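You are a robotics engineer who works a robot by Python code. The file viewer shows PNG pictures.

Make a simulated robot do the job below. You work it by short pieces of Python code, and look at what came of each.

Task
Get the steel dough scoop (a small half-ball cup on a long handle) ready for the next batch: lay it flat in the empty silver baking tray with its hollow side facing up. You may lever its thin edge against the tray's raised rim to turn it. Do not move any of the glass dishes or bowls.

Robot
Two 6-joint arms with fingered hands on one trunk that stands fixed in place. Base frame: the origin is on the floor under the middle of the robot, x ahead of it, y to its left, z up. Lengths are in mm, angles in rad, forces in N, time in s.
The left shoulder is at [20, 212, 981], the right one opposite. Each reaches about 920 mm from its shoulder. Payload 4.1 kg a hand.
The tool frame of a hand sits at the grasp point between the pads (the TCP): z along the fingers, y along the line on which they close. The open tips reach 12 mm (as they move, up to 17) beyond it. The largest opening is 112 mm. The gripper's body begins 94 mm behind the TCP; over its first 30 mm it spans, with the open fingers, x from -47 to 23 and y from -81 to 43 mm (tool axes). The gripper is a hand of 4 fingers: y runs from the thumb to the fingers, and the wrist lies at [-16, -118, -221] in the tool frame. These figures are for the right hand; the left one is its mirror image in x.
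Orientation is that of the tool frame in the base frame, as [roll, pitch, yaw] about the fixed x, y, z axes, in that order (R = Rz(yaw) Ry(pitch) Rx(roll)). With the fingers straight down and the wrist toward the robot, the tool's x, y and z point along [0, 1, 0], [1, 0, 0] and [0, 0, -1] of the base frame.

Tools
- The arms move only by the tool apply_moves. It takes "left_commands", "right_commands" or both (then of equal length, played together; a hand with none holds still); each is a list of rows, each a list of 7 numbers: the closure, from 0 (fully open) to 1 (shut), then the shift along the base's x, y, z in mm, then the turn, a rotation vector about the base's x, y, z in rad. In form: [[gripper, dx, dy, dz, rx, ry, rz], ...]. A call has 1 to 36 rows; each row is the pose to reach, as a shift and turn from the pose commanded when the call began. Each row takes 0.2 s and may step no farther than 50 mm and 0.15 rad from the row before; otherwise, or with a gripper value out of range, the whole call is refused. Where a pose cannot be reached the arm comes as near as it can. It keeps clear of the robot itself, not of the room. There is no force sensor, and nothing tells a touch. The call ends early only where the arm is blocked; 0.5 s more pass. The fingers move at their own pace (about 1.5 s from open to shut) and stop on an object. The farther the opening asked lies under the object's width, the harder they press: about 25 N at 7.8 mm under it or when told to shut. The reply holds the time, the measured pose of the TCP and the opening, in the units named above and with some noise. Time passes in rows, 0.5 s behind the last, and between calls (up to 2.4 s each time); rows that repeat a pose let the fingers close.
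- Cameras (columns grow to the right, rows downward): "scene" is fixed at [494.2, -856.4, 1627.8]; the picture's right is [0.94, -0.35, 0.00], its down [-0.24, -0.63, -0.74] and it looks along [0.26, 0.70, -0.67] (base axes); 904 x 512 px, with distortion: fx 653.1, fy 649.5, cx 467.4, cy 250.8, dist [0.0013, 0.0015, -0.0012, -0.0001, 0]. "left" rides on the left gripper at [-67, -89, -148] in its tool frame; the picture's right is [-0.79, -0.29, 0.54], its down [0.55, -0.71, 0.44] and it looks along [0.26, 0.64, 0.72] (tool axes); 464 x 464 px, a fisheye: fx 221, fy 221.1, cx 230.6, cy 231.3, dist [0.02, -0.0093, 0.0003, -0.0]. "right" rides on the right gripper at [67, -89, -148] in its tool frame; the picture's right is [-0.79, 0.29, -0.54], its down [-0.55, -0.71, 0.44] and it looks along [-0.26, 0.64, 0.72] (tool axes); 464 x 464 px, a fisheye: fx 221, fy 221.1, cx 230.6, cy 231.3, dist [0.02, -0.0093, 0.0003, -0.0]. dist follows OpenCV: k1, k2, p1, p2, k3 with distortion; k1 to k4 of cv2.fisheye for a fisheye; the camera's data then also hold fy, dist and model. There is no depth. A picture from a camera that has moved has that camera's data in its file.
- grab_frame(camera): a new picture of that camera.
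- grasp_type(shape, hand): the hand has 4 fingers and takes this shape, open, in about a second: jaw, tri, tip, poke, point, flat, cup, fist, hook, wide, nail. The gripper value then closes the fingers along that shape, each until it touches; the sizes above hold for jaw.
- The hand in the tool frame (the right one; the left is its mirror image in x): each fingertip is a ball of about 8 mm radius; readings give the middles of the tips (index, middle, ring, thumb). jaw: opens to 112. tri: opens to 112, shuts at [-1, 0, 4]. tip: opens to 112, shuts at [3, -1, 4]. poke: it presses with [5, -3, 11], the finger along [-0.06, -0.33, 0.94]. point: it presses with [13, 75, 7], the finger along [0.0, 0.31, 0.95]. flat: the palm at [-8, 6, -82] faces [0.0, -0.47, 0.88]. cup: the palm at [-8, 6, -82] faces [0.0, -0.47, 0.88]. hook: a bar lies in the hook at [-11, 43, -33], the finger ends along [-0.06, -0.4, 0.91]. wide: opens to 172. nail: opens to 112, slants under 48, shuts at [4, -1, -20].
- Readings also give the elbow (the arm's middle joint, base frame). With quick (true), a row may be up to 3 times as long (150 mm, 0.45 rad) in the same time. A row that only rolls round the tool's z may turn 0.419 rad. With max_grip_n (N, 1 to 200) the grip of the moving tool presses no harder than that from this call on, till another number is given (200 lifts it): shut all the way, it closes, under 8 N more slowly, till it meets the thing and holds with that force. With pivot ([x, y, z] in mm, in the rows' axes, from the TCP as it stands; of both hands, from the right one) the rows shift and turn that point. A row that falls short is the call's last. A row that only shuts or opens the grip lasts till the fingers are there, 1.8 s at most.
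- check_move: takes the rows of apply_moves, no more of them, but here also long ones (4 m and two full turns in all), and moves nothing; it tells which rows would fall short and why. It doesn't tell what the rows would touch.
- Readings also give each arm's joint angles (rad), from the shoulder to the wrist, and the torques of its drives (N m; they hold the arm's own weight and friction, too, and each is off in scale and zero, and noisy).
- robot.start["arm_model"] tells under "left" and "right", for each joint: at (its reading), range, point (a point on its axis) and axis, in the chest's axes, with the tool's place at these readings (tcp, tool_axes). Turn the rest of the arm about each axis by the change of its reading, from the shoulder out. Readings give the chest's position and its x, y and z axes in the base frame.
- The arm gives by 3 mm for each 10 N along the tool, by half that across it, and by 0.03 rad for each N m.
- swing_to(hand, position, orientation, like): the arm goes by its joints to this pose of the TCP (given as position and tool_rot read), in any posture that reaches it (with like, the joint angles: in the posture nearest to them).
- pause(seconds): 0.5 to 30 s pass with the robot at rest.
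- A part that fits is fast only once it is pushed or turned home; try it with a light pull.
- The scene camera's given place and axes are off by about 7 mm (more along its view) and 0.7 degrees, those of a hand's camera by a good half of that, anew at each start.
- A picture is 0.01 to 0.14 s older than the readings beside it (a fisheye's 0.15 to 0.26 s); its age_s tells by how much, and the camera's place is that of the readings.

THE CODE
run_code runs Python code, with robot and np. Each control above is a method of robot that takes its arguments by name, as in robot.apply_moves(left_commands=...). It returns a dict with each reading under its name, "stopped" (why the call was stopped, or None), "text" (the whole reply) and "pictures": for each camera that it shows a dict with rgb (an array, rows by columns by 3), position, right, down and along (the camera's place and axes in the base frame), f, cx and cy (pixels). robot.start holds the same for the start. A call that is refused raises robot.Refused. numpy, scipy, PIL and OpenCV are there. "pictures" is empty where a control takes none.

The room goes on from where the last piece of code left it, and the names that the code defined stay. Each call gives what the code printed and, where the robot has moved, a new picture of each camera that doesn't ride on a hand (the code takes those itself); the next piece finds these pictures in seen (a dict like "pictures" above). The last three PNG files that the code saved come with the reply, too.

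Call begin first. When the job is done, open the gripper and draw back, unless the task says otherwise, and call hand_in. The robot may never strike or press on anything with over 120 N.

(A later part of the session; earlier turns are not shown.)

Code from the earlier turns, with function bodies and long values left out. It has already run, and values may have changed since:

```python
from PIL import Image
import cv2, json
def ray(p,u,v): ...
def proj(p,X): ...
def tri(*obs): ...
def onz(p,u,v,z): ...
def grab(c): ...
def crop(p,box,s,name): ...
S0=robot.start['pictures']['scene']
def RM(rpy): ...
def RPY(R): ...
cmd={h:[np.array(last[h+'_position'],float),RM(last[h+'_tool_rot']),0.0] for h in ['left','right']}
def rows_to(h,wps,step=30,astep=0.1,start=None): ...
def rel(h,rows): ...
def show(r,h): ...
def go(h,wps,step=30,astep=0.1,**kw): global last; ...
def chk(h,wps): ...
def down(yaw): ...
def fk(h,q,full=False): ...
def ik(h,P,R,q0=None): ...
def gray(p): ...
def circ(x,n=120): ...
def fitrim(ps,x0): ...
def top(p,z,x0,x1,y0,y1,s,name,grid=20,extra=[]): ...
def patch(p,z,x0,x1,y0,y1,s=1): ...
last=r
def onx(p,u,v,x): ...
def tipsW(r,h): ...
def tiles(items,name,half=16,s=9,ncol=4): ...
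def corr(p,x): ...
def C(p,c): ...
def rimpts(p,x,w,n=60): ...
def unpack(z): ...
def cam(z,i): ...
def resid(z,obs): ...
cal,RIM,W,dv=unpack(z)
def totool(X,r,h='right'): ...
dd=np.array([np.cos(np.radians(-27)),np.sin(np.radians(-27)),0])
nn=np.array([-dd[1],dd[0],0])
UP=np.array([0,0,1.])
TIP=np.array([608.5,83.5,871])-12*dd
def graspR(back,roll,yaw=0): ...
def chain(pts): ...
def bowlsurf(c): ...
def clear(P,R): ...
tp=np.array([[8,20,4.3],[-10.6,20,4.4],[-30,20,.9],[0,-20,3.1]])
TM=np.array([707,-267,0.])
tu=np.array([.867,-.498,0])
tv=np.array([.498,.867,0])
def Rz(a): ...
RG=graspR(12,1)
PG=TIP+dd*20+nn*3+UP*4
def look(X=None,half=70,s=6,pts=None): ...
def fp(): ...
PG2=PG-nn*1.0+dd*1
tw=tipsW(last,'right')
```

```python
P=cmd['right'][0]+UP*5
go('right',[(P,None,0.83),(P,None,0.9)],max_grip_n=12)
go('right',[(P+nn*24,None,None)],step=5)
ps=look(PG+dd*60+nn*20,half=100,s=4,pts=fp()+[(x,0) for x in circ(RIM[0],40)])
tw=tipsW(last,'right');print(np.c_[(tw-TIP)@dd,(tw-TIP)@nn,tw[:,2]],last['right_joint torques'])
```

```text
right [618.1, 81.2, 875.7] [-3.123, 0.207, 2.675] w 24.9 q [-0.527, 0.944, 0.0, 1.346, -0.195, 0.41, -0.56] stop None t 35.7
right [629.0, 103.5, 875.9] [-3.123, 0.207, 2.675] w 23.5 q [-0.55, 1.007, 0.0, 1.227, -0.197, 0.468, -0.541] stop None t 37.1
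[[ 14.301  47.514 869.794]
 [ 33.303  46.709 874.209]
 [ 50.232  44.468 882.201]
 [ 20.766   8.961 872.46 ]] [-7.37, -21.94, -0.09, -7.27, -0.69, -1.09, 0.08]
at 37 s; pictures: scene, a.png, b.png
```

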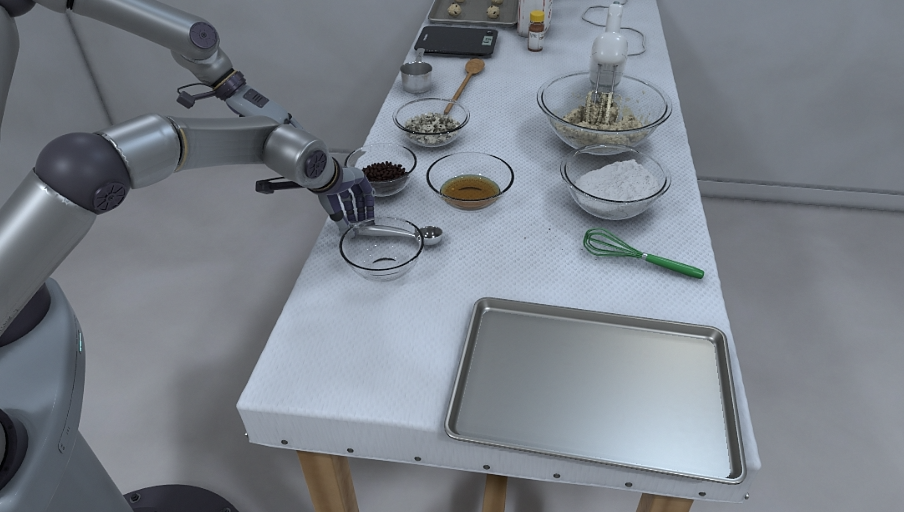

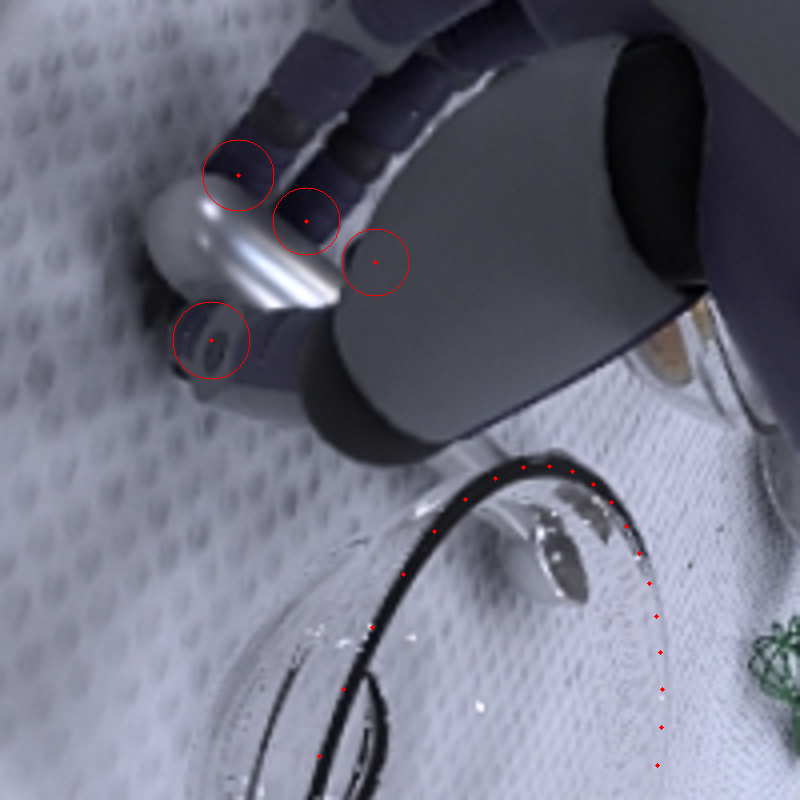

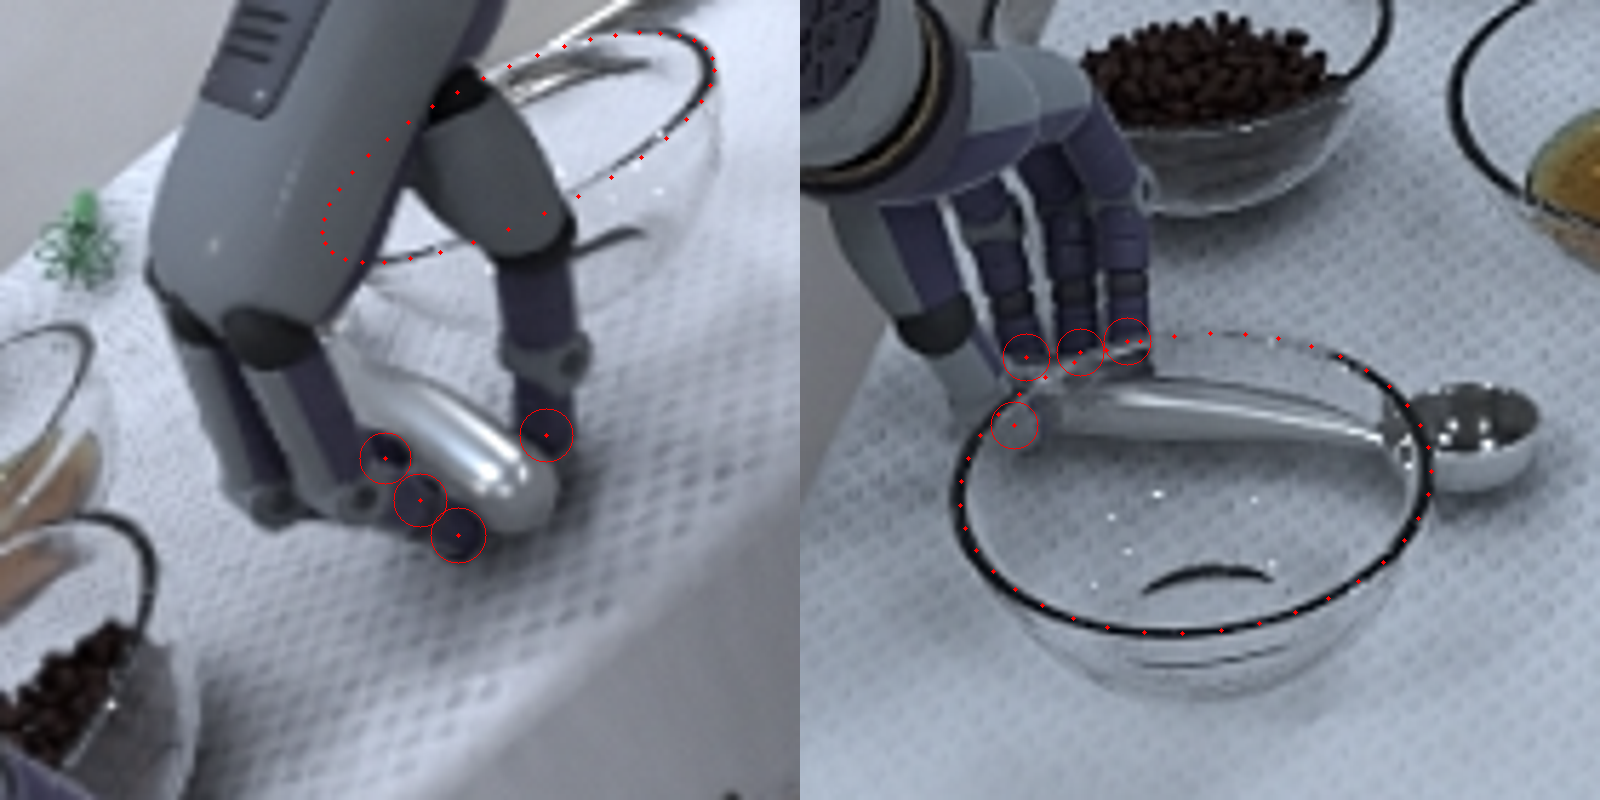

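```python
P=cmd['right'][0]-dd*16+nn*5+UP*0.5
go('right',[(P,Rz(4)@RG,None)],step=4)
go('right',[(None,None,0.8),(None,None,0.72),(None,None,0.66),(None,None,0.66)])
go('right',[(P+UP*6,None,None)],step=6)
ps=look(PG+dd*50+nn*30,half=100,s=4,pts=fp()+[(x,0) for x in circ(RIM[0],40)])
tw=tipsW(last,'right');print(np.c_[(tw-TIP)@dd,(tw-TIP)@nn,tw[:,2]],last['right_joint torques'])
T=[top(ps[n],zz,570,790,0,160,3,'c.png',grid=20) for n,zz in [('right',871),('left',871),('scene',879)]]
Image.fromarray(np.hstack(T)).save('c.png')
```

```text
right [616.5, 115.0, 877.9] [-3.124, 0.209, 2.74] w 23.4 q [-0.567, 1.004, 0.0, 1.23, -0.129, 0.478, -0.642] stop None t 38.5
right [616.6, 114.9, 877.9] [-3.124, 0.209, 2.74] w 37.8 q [-0.567, 1.004, 0.0, 1.23, -0.127, 0.48, -0.642] stop None t 40.3
right [617.1, 116.0, 883.4] [-3.124, 0.209, 2.74] w 38.2 q [-0.569, 0.998, 0.0, 1.223, -0.127, 0.492, -0.642] stop None t 41.0
[[ -3.054  58.798 877.636]
 [ 14.308  61.223 881.936]
 [ 33.365  61.993 888.444]
 [  7.383   4.311 880.644]] [-7.09, -20.99, -0.2, -7.69, -0.64, -0.8, 0.08]
at 41 s; pictures: scene, a.png, b.png, c.png
```

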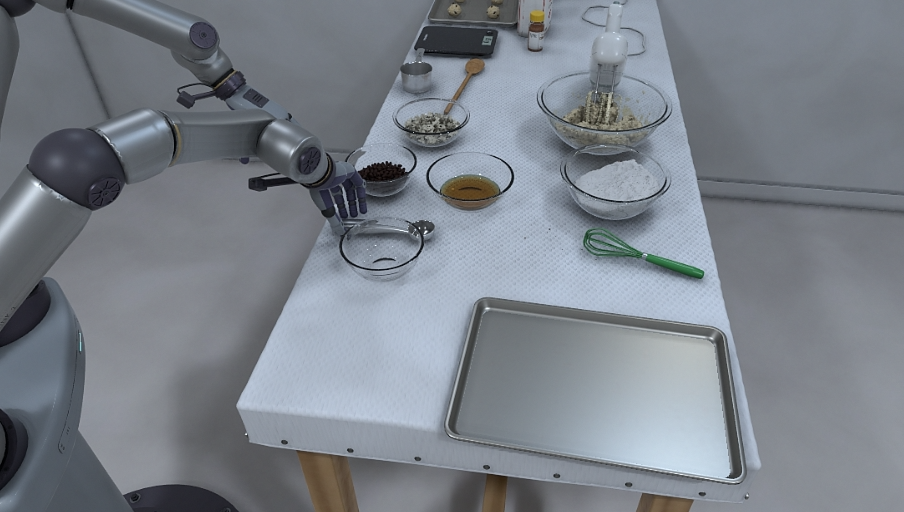

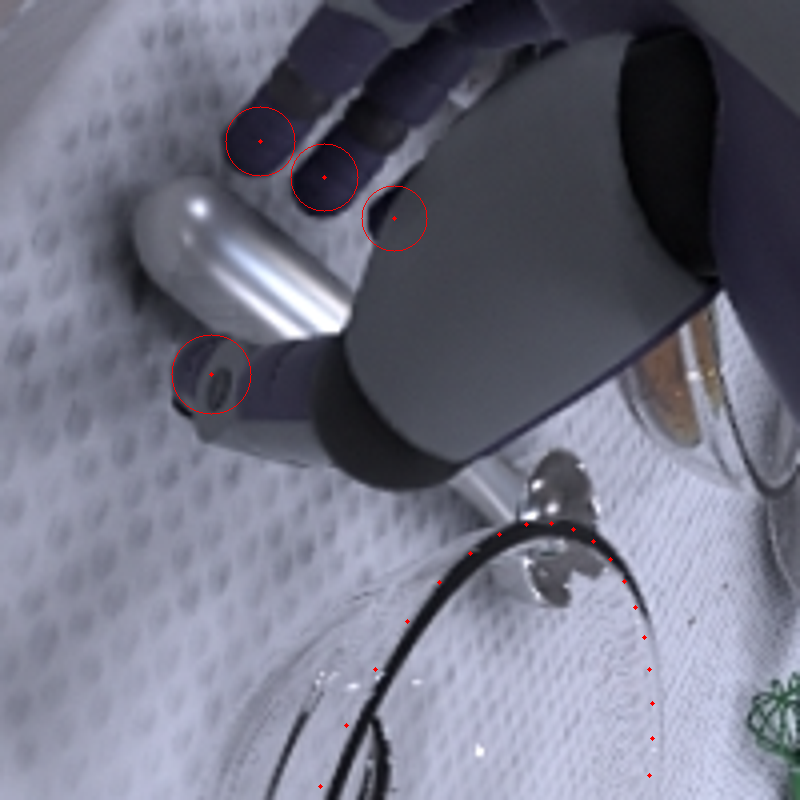

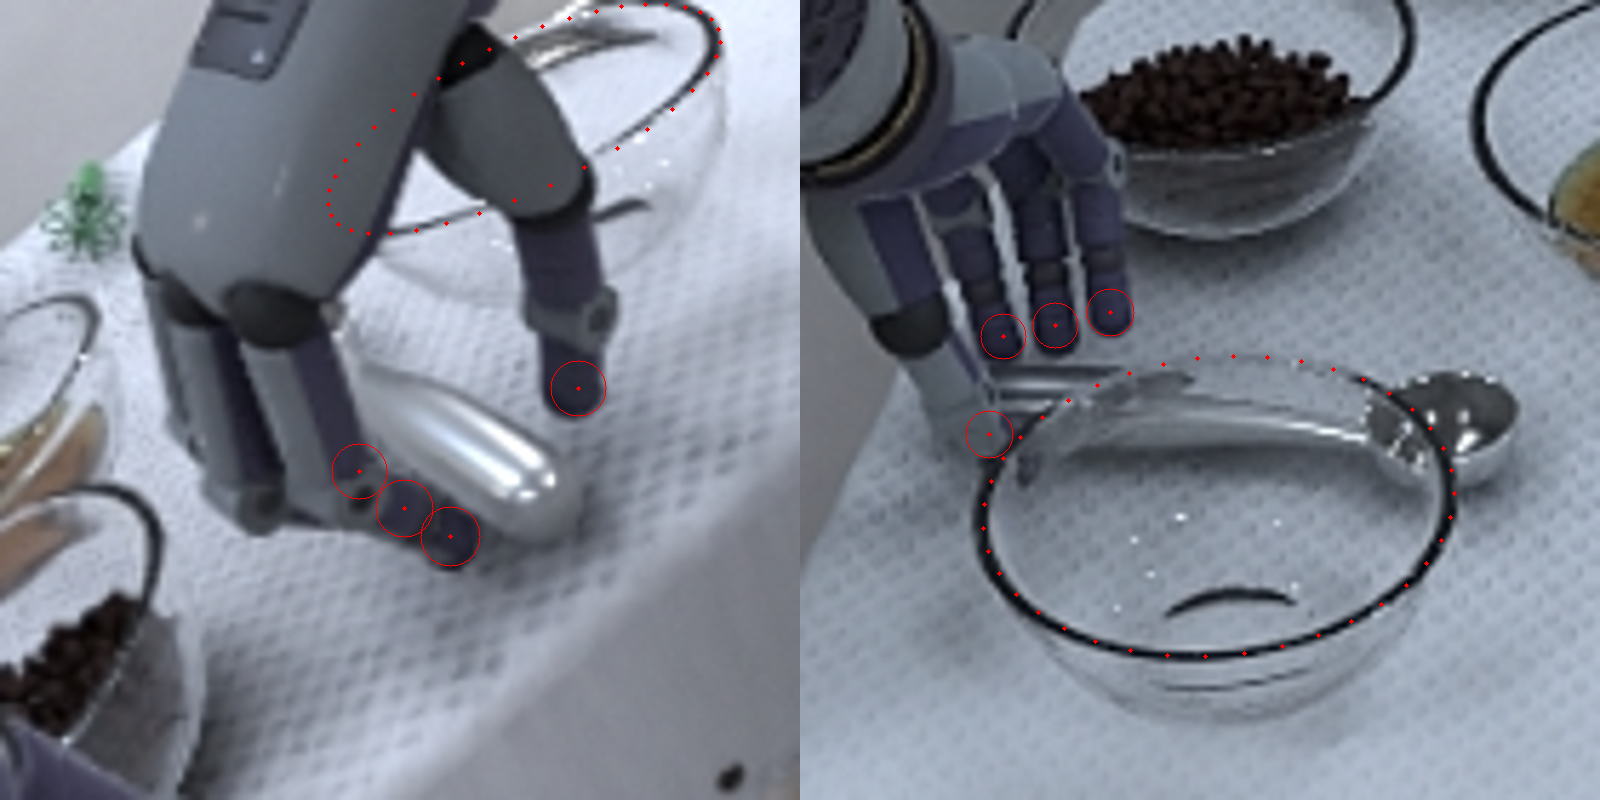

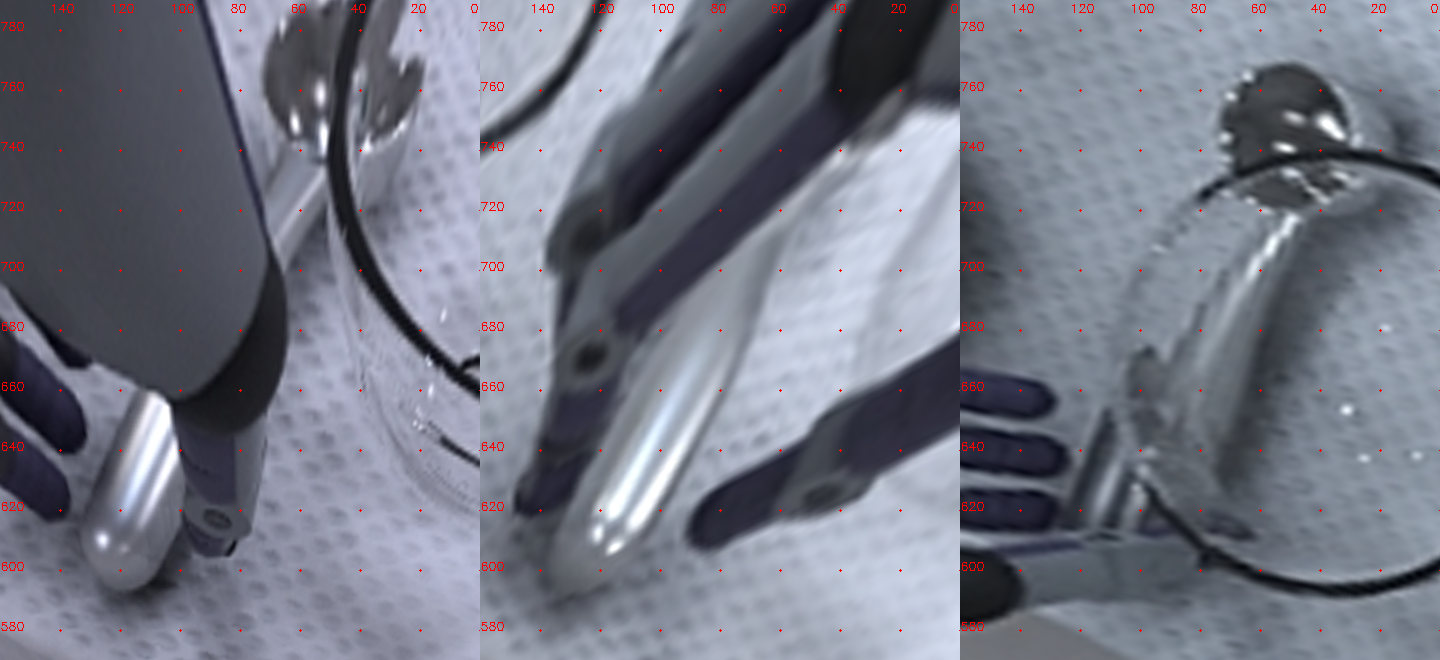

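```python
d2=np.array([np.cos(np.radians(-26)),np.sin(np.radians(-26)),0]);n2=np.array([-d2[1],d2[0],0])
TIP2=np.array([607.5,119,871])-12*d2
for s0 in [40,45,50]:
  for back in [0,4,8]:
    R=Rz(1)@graspR(back,0);P=TIP2+d2*s0+UP*5
    o=[]
    for a,u,v in [(-45,75,10),(-55,70,25),(-50,75,20)]:
        PP=TM+tu*u+tv*v+UP*878
        q,e=ik('right',PP,Rz(a)@R);q2,e2=ik('right',PP+UP*40,Rz(a)@R);o.append((float(q[3]),e,float(q2[3]),e2))
    print(s0,back,clear(P,R),((tp@R.T+P)[:,2]-871).round(1),ik('right',P,R)[1],o)
```

```text
40 0 [7.4, 14.8] [0.7 0.6 4.1 1.9] 0.0 [(0.246, 9.3, 0.25, 14.3), (0.282, 1.7, 0.284, 6.8), (0.264, 7.1, 0.267, 12.2)]
40 4 [10.0, 14.6] [0.2 1.4 6.2 1.9] 0.0 [(0.263, 4.1, 0.266, 9.2), (0.488, 0.0, 0.302, 3.6), (0.282, 2.9, 0.285, 8.0)]
40 8 [12.6, 14.6] [-0.4  2.1  8.3  1.9] 0.0 [(0.429, 0.0, 0.282, 4.1), (0.65, 0.0, 0.321, 0.4), (0.473, 0.0, 0.303, 3.8)]
45 0 [3.4, 14.3] [0.7 0.6 4.1 1.9] 0.0 [(0.246, 9.3, 0.25, 14.3), (0.282, 1.7, 0.284, 6.8), (0.264, 7.1, 0.267, 12.2)]
45 4 [5.9, 14.6] [0.2 1.4 6.2 1.9] 0.0 [(0.263, 4.1, 0.266, 9.2), (0.488, 0.0, 0.302, 3.6), (0.282, 2.9, 0.285, 8.0)]
45 8 [8.4, 14.9] [-0.4  2.1  8.3  1.9] 0.0 [(0.429, 0.0, 0.282, 4.1), (0.65, 0.0, 0.321, 0.4), (0.473, 0.0, 0.303, 3.8)]
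50 0 [-0.5, 14.1] [0.7 0.6 4.1 1.9] 0.0 [(0.246, 9.3, 0.25, 14.3), (0.282, 1.7, 0.284, 6.8), (0.264, 7.1, 0.267, 12.2)]
50 4 [1.9, 14.2] [0.2 1.4 6.2 1.9] 0.0 [(0.263, 4.1, 0.266, 9.2), (0.488, 0.0, 0.302, 3.6), (0.282, 2.9, 0.285, 8.0)]
50 8 [4.3, 14.4] [-0.4  2.1  8.3  1.9] 0.0 [(0.429, 0.0, 0.282, 4.1), (0.65, 0.0, 0.321, 0.4), (0.473, 0.0, 0.303, 3.8)]
at 41 s; pictures: none, as the robot has not moved
```

```python
RG2=Rz(1)@graspR(5,0);PG3=TIP2+d2*42+UP*5.5
print(clear(PG3,RG2),clear(PG3+UP*8,RG2))
go('right',[(PG3+UP*8,RG2,None)],step=6,astep=0.04)
go('right',[(PG3,None,None)],step=4)
ps=look(PG+dd*50+nn*30,half=100,s=4,pts=fp()+[(x,0) for x in circ(RIM[0],40)]+[(TIP2+12*d2,12)])
tw=tipsW(last,'right');print(np.c_[(tw-TIP2)@d2,(tw-TIP2)@n2,tw[:,2]],last['right_joint torques'])
```

```text
[9.0, 14.8] [9.7, 16.4]
right [636.6, 105.6, 883.7] [3.141, 0.084, 2.687] w 38.2 q [-0.51, 1.073, 0.0, 0.979, 0.037, 0.693, -0.719] stop None t 42.3
right [636.1, 105.2, 876.2] [-3.14, 0.083, 2.687] w 38.2 q [-0.506, 1.08, 0.0, 0.997, 0.038, 0.672, -0.724] stop None t 43.0
[[ 36.928  26.633 871.674]
 [ 54.817  27.82  873.763]
 [ 74.549  27.208 877.814]
 [ 43.902 -28.471 872.948]] [-7.48, -22.29, -0.14, -7.26, -0.39, -0.8, 0.02]
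at 43 s; pictures: scene, a.png, b.png
```

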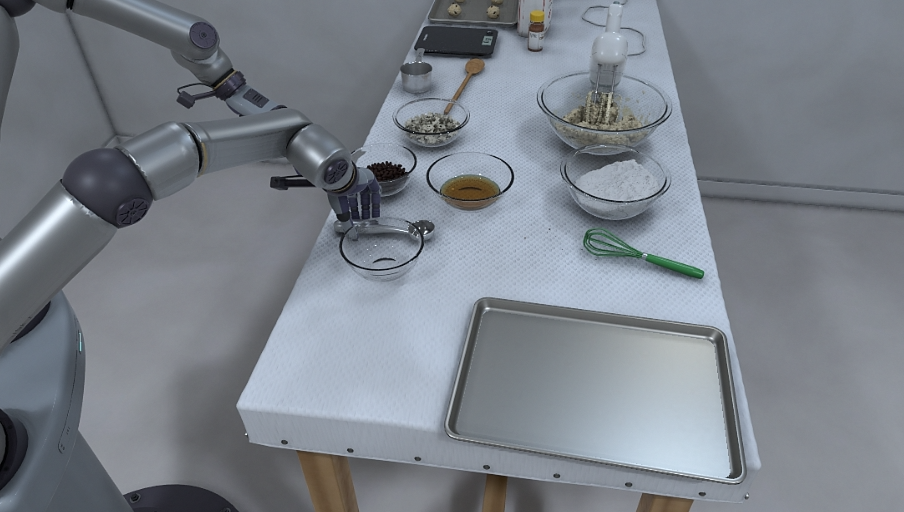

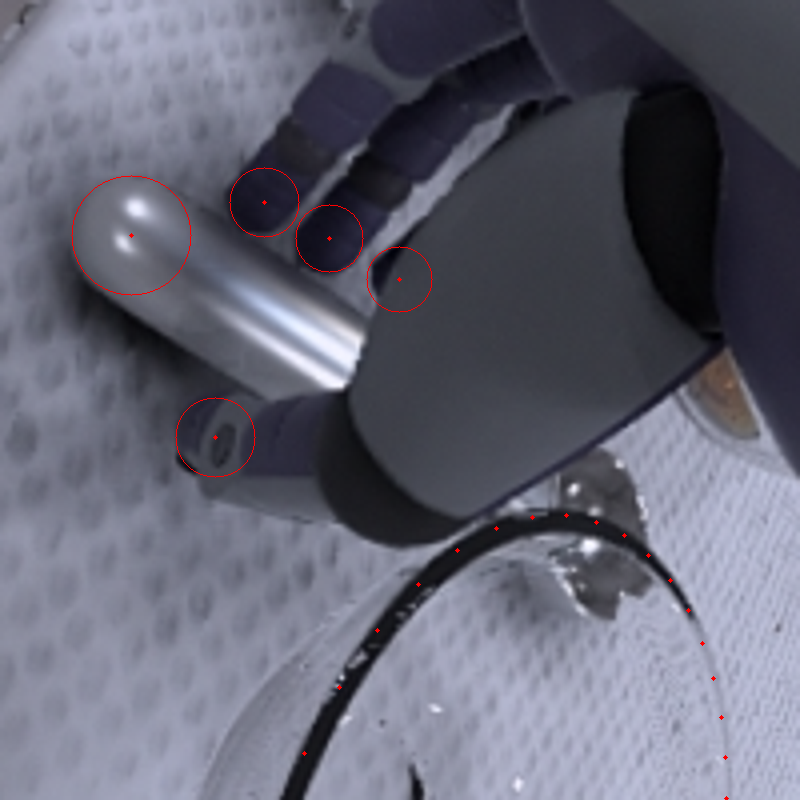

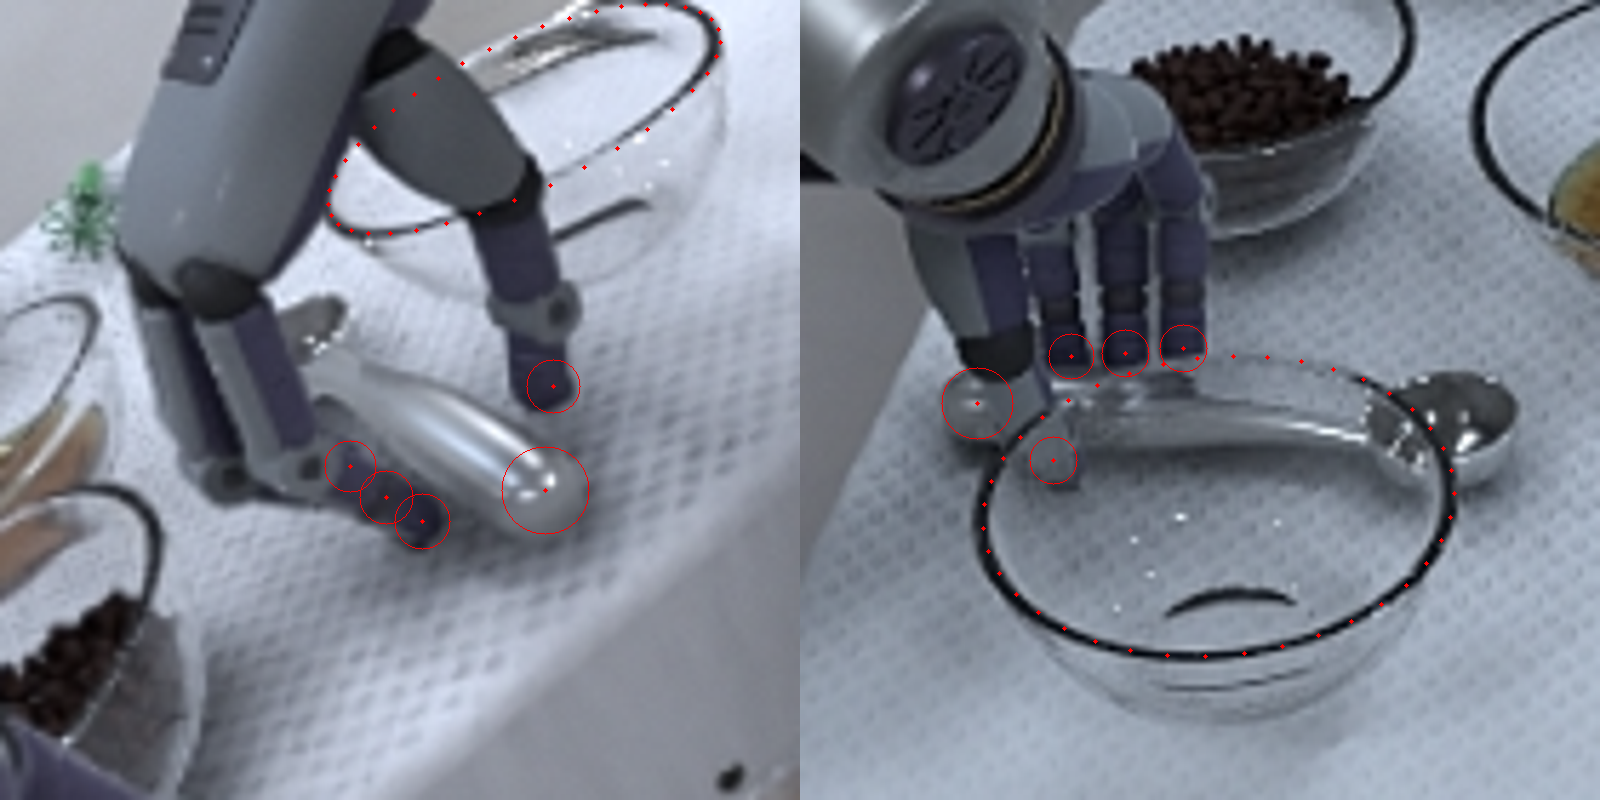

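```python
go('right',[(PG3-UP*1,None,0.72),(None,None,0.77),(None,None,0.83),(None,None,0.83)],max_grip_n=7)
go('right',[(None,None,0.9),(None,None,1.0),(None,None,1.0)],max_grip_n=20)
stG=last;pg=grab('right')
go('right',[(PG3+UP*12+n2*2,None,None)],step=4)
ps=look(PG+dd*50+nn*30,half=100,s=4,pts=fp()+[(x,0) for x in circ(RIM[0],40)]+[(TIP2+12*d2+UP*13+n2*2,12),(np.array([747,51,879])+UP*13+n2*2,22)])
tw=tipsW(last,'right');print(np.c_[(tw-TIP2)@d2,(tw-TIP2)@n2,tw[:,2]],last['right_joint torques'])
```

```text
right [637.0, 107.4, 874.3] [-3.141, 0.086, 2.688] w 25.9 q [-0.506, 1.084, 0.0, 0.993, 0.038, 0.67, -0.726] stop None t 44.8
right [637.0, 107.3, 874.3] [3.141, 0.083, 2.689] w 23.0 q [-0.506, 1.084, 0.0, 0.993, 0.04, 0.67, -0.726] stop None t 45.6
right [636.2, 108.0, 889.2] [3.141, 0.083, 2.689] w 22.3 q [-0.513, 1.073, 0.0, 0.969, 0.033, 0.705, -0.712] stop None t 46.8
[[ 35.293  21.788 885.293]
 [ 53.821  22.011 885.73 ]
 [ 72.866  20.13  892.03 ]
 [ 42.026 -16.604 885.726]] [-7.98, -22.77, -0.23, -8.22, -0.52, -0.81, 0.08]
at 47 s; pictures: scene, a.png, b.png
```

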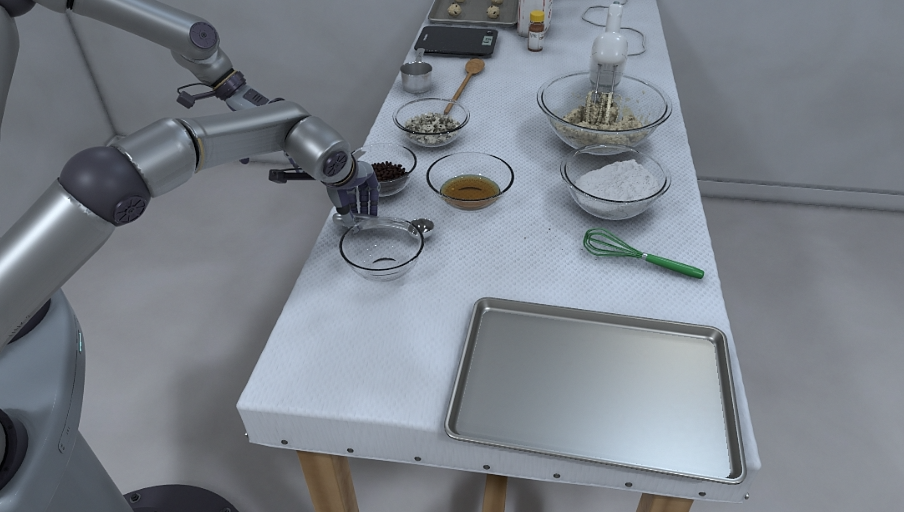

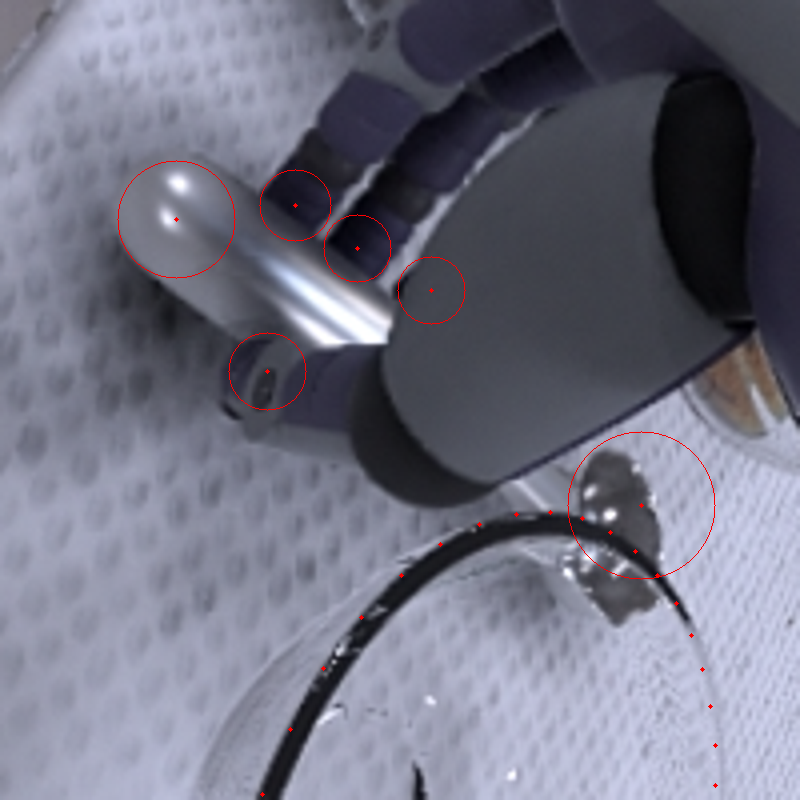

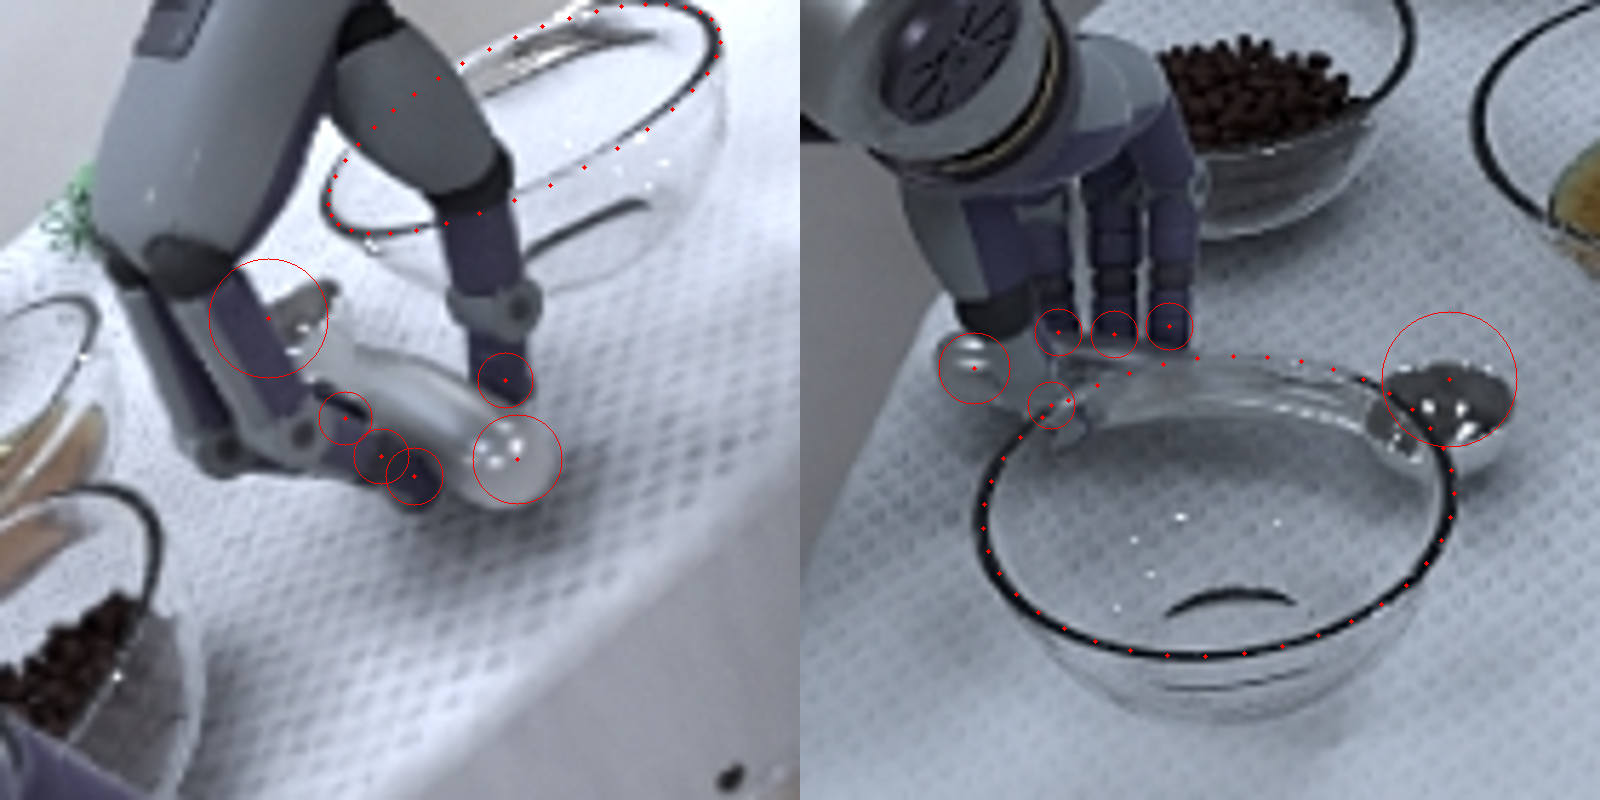

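```python
p1=ps['right']
go('right',[(PG3+UP*27+n2*5,None,None)],step=4)
p2=grab('right');robot.pause(seconds=1.5)
ps=look(PG+dd*50+nn*30,half=100,s=4,pts=fp()+[(x,0) for x in circ(RIM[0],40)]+[(TIP2+12*d2+UP*28+n2*5,12),(np.array([747,51,879])+UP*28+n2*5,22)])
T=[np.array(Image.fromarray(p['rgb']).crop((170,240,350,400)).resize((540,480),Image.BICUBIC)) for p in [pg,p1,p2,ps['right']]]
Image.fromarray(np.vstack([np.hstack(T[:2]),np.hstack(T[2:])])).save('a.png')
```

```text
right [637.0, 109.4, 903.1] [3.141, 0.085, 2.685] w 22.3 q [-0.524, 1.073, 0.0, 0.925, 0.026, 0.749, -0.696] stop None t 48.0
at 50 s; pictures: scene, b.png, a.png
```

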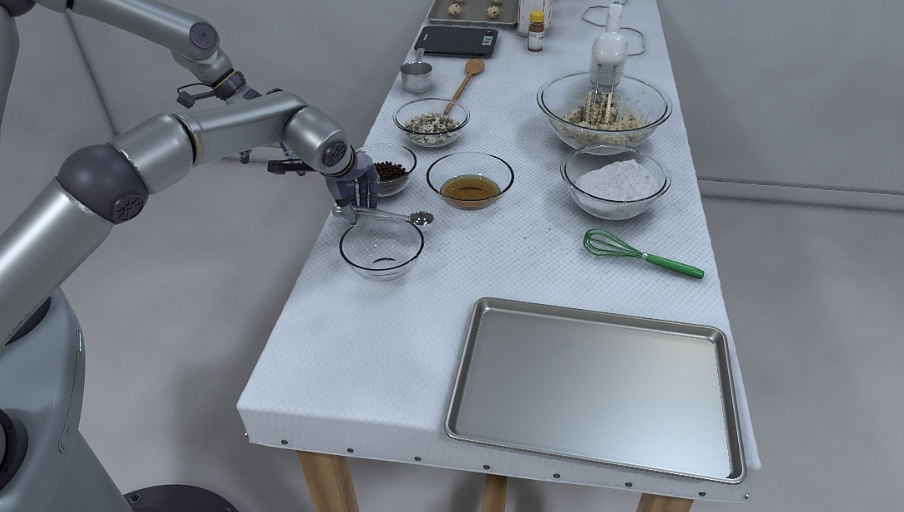

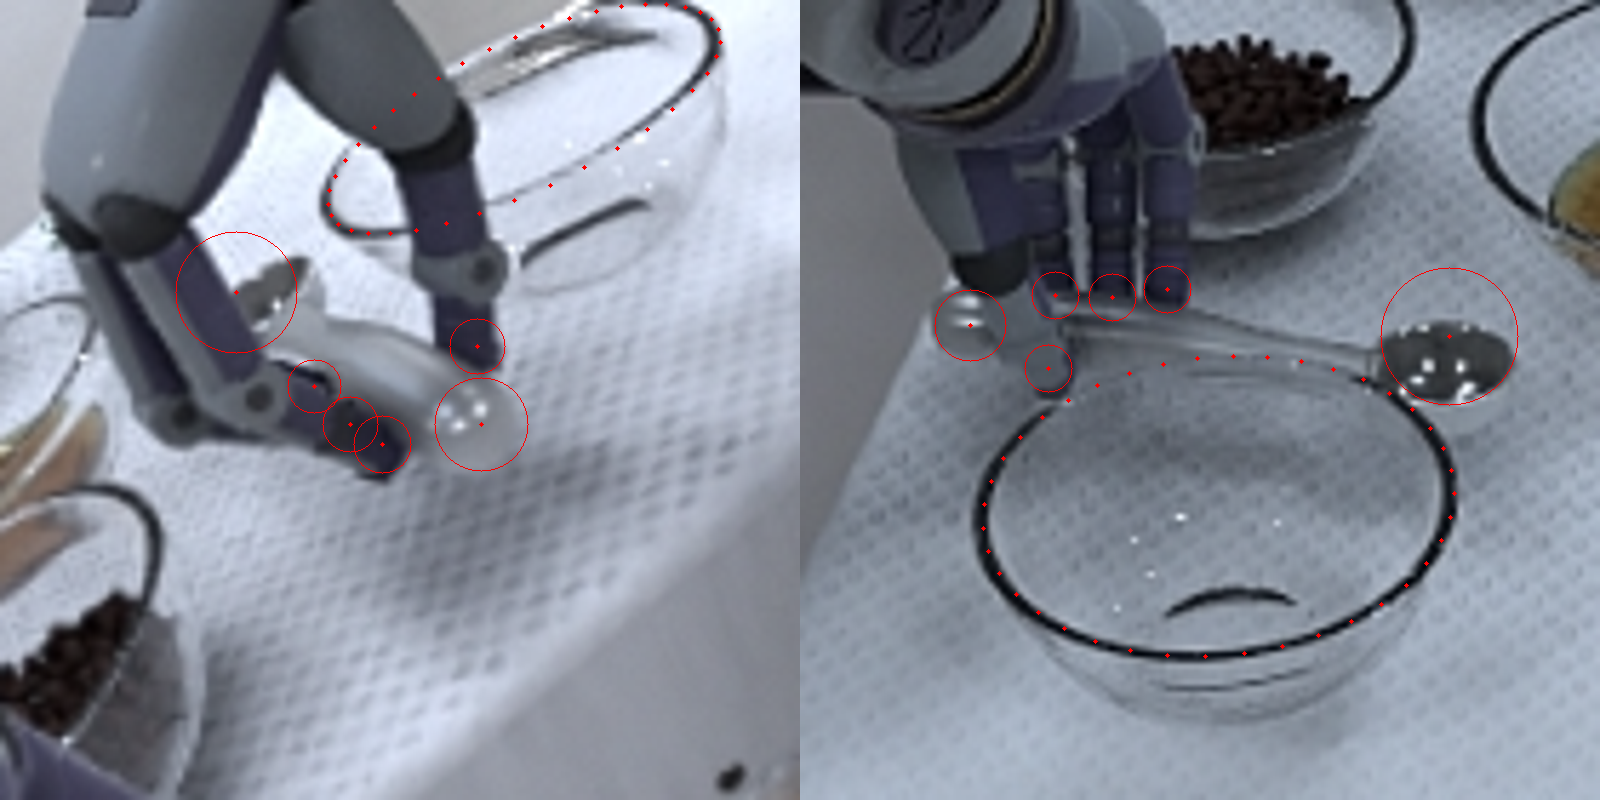

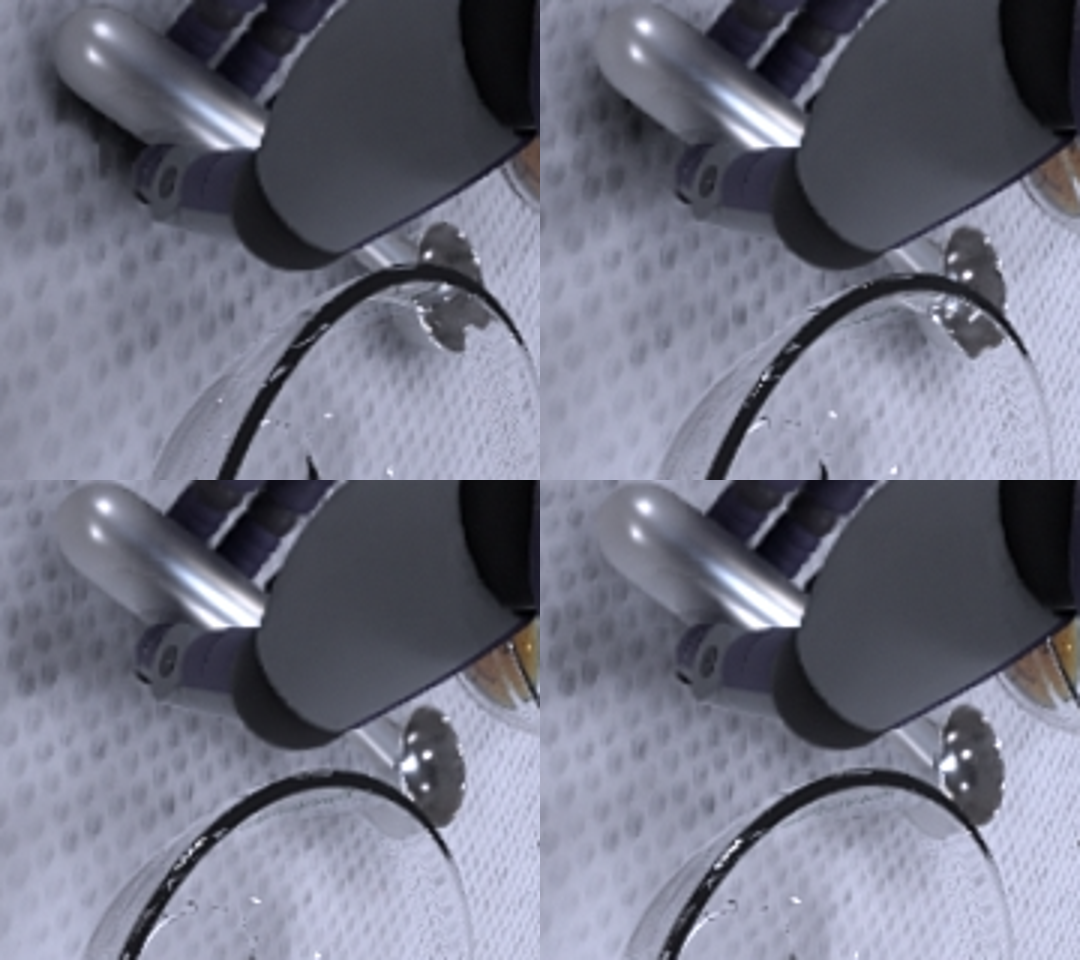

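```python
RP=Rz(1-50)@graspR(9,-2)
PP=TM+tu*70+tv*18+UP*878
wps=[(PG3+UP*60+n2*6,RG2,None),(PG3+UP*112+n2*4,Rz(1)@graspR(9,0),None),(np.array([645,-60,990]),Rz(-20)@graspR(9,0),None),(np.array([690,-220,985]),Rz(-45)@graspR(9,-2),None),(np.array([750,-280,945]),RP,None)]
q=last['right_joint angles']
for P,R,g in wps+[(PP+UP*35,RP,None),(PP,RP,None)]:
    q,e=ik('right',P,R,q);print(P.round(0),q,e)
chk('right',wps+[(PP+UP*35,RP,None),(PP,RP,None)])
```

```text
[637. 111. 936.] [-0.542  1.059  0.     0.848  0.012  0.839 -0.671] 0.0
[636. 109. 988.] [-0.585  1.005  0.     0.816 -0.068  0.891 -0.624] 0.0
[645 -60 990] [-0.401  0.706  0.     1.316 -0.314  0.616 -0.292] 0.0
[ 690 -220  985] [-0.181  0.669  0.     1.332 -0.606  0.556  0.111] 0.0
[ 750 -280  945] [-0.069  0.896  0.     0.921 -0.457  0.673 -0.094] 0.0
[ 777. -286.  913.] [-0.043  1.056  0.     0.661 -0.387  0.753 -0.193] 0.0
[ 777. -286.  878.] [-0.022  1.056  0.     0.782 -0.427  0.633 -0.147] 0.0
every row is in reach
right fingertips at the last pose, as now bent (base frame): [[794.0, -274.0, 873.0], [799.0, -292.0, 876.0], [801.0, -311.0, 883.0], [759.0, -291.0, 874.0]]
at 50 s; pictures: scene
```

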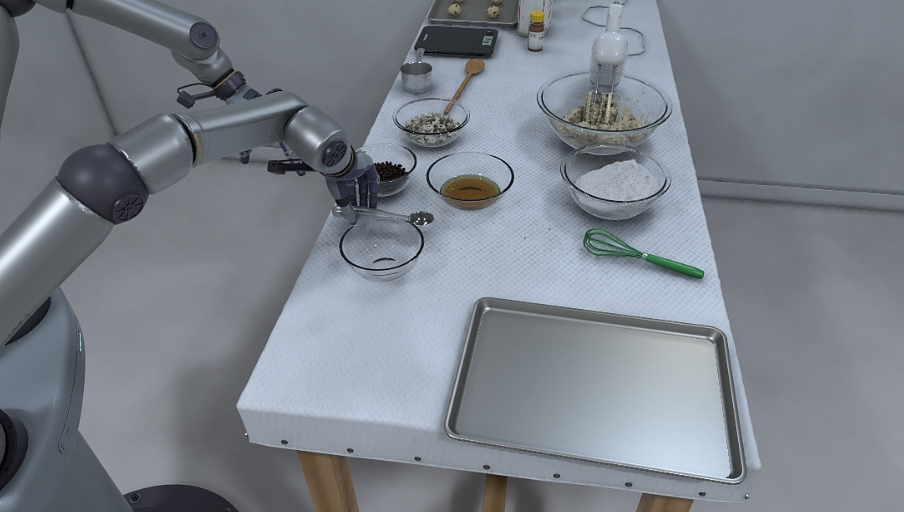

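```python
go('right',wps[:2],step=10,astep=0.03)
ps=look(cmd['right'][0]+d2*60,half=100,s=4)
```

```text
right [635.5, 109.5, 988.6] [3.14, 0.154, 2.686] w 22.3 q [-0.583, 1.007, 0.0, 0.812, -0.063, 0.894, -0.625] stop None t 51.9
at 52 s; pictures: scene, a.png, b.png
```

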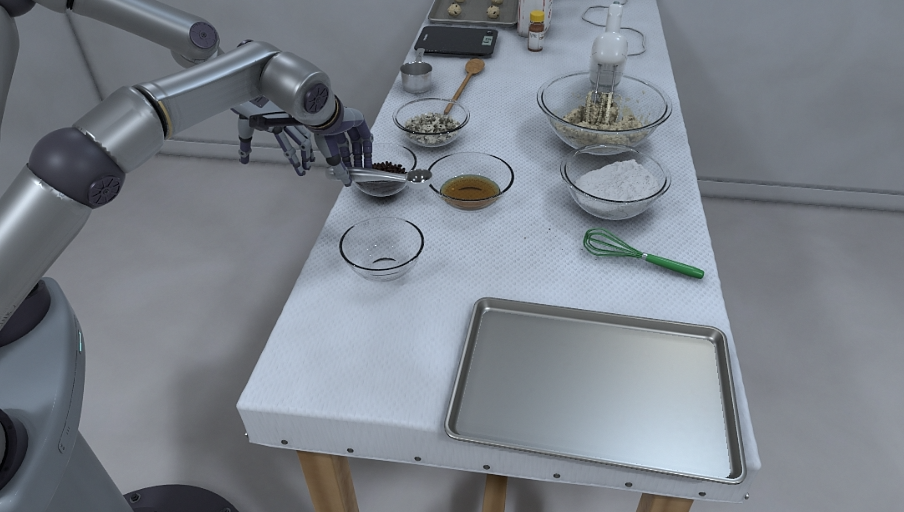

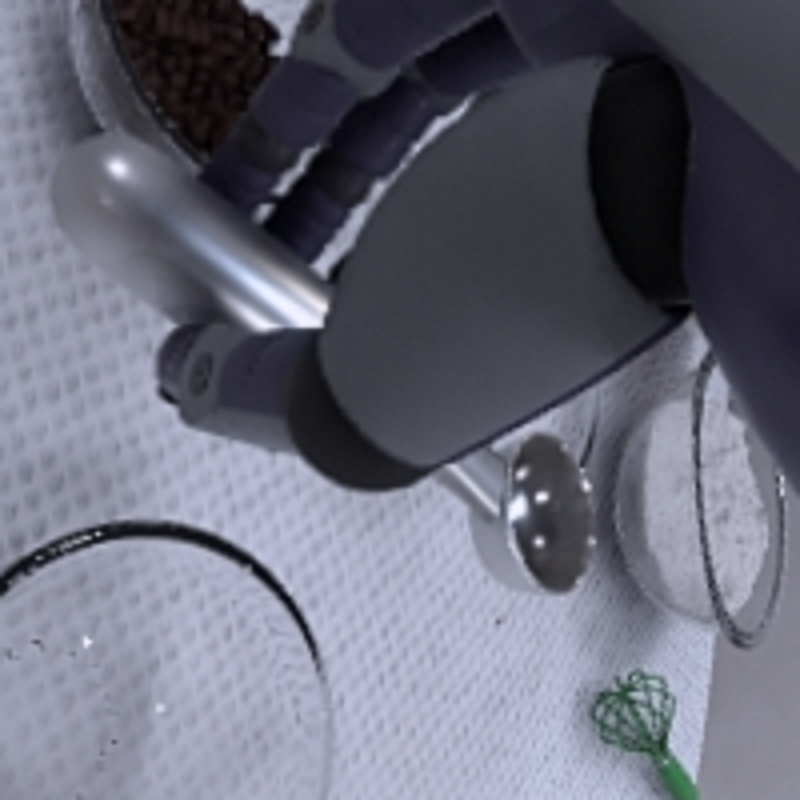

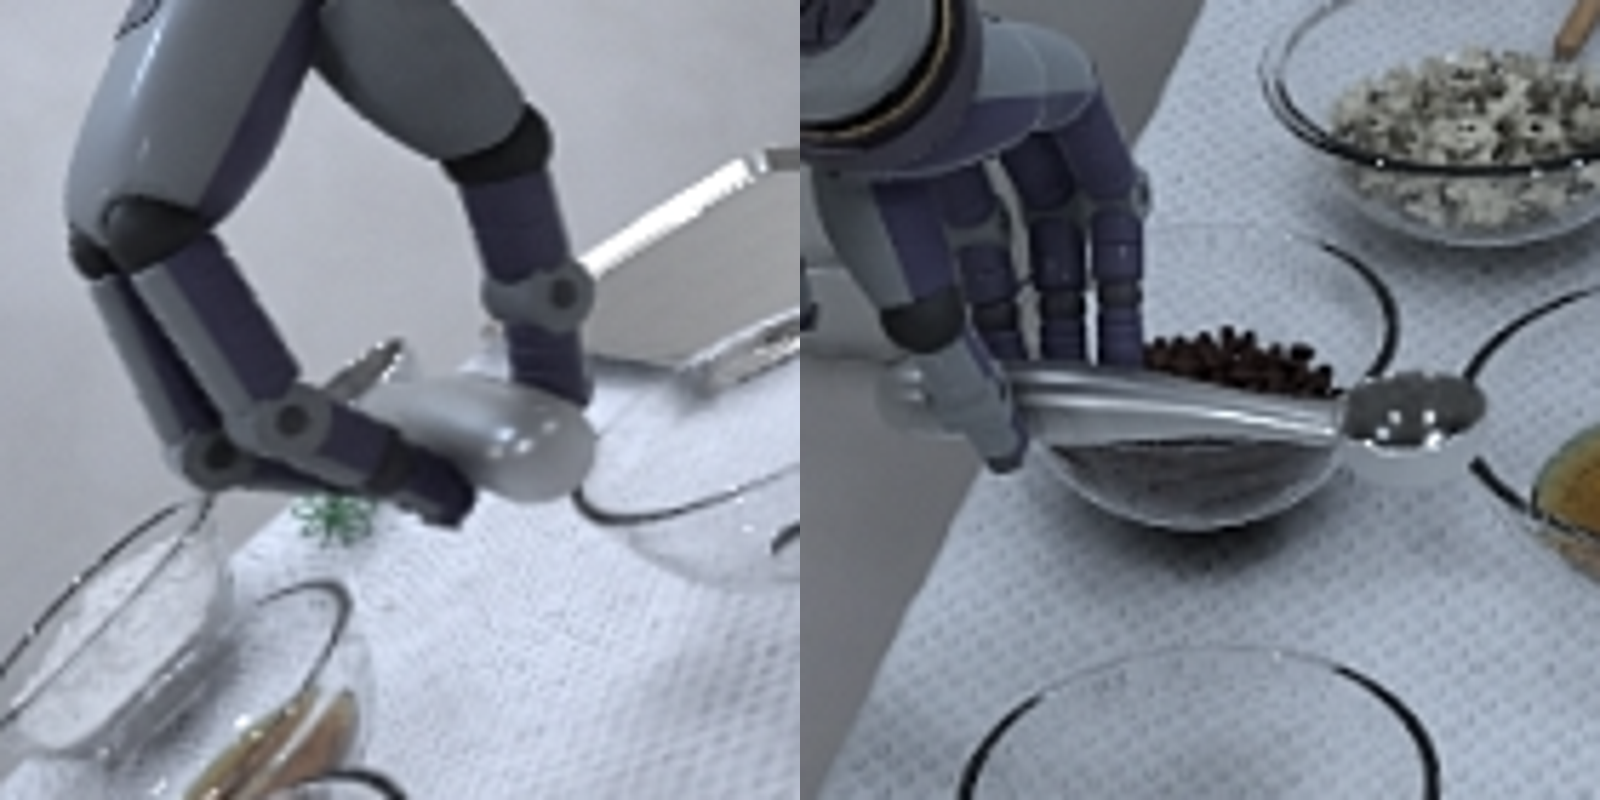

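```python
go('right',wps[2:]+[(PP+UP*35,RP,None)],step=16,astep=0.04)
d3=Rz(-50)@d2
ps=look(cmd['right'][0]+d3*50,half=110,s=4)
print(last['right_joint torques'])
```

```text
right [776.3, -287.9, 912.2] [3.108, 0.154, 1.815] w 22.1 q [-0.04, 1.054, 0.0, 0.658, -0.38, 0.757, -0.199] stop None t 58.6
[-8.8, -23.86, -0.18, -8.07, -1.01, -1.13, 0.06]
at 59 s; pictures: scene, a.png, b.png
```

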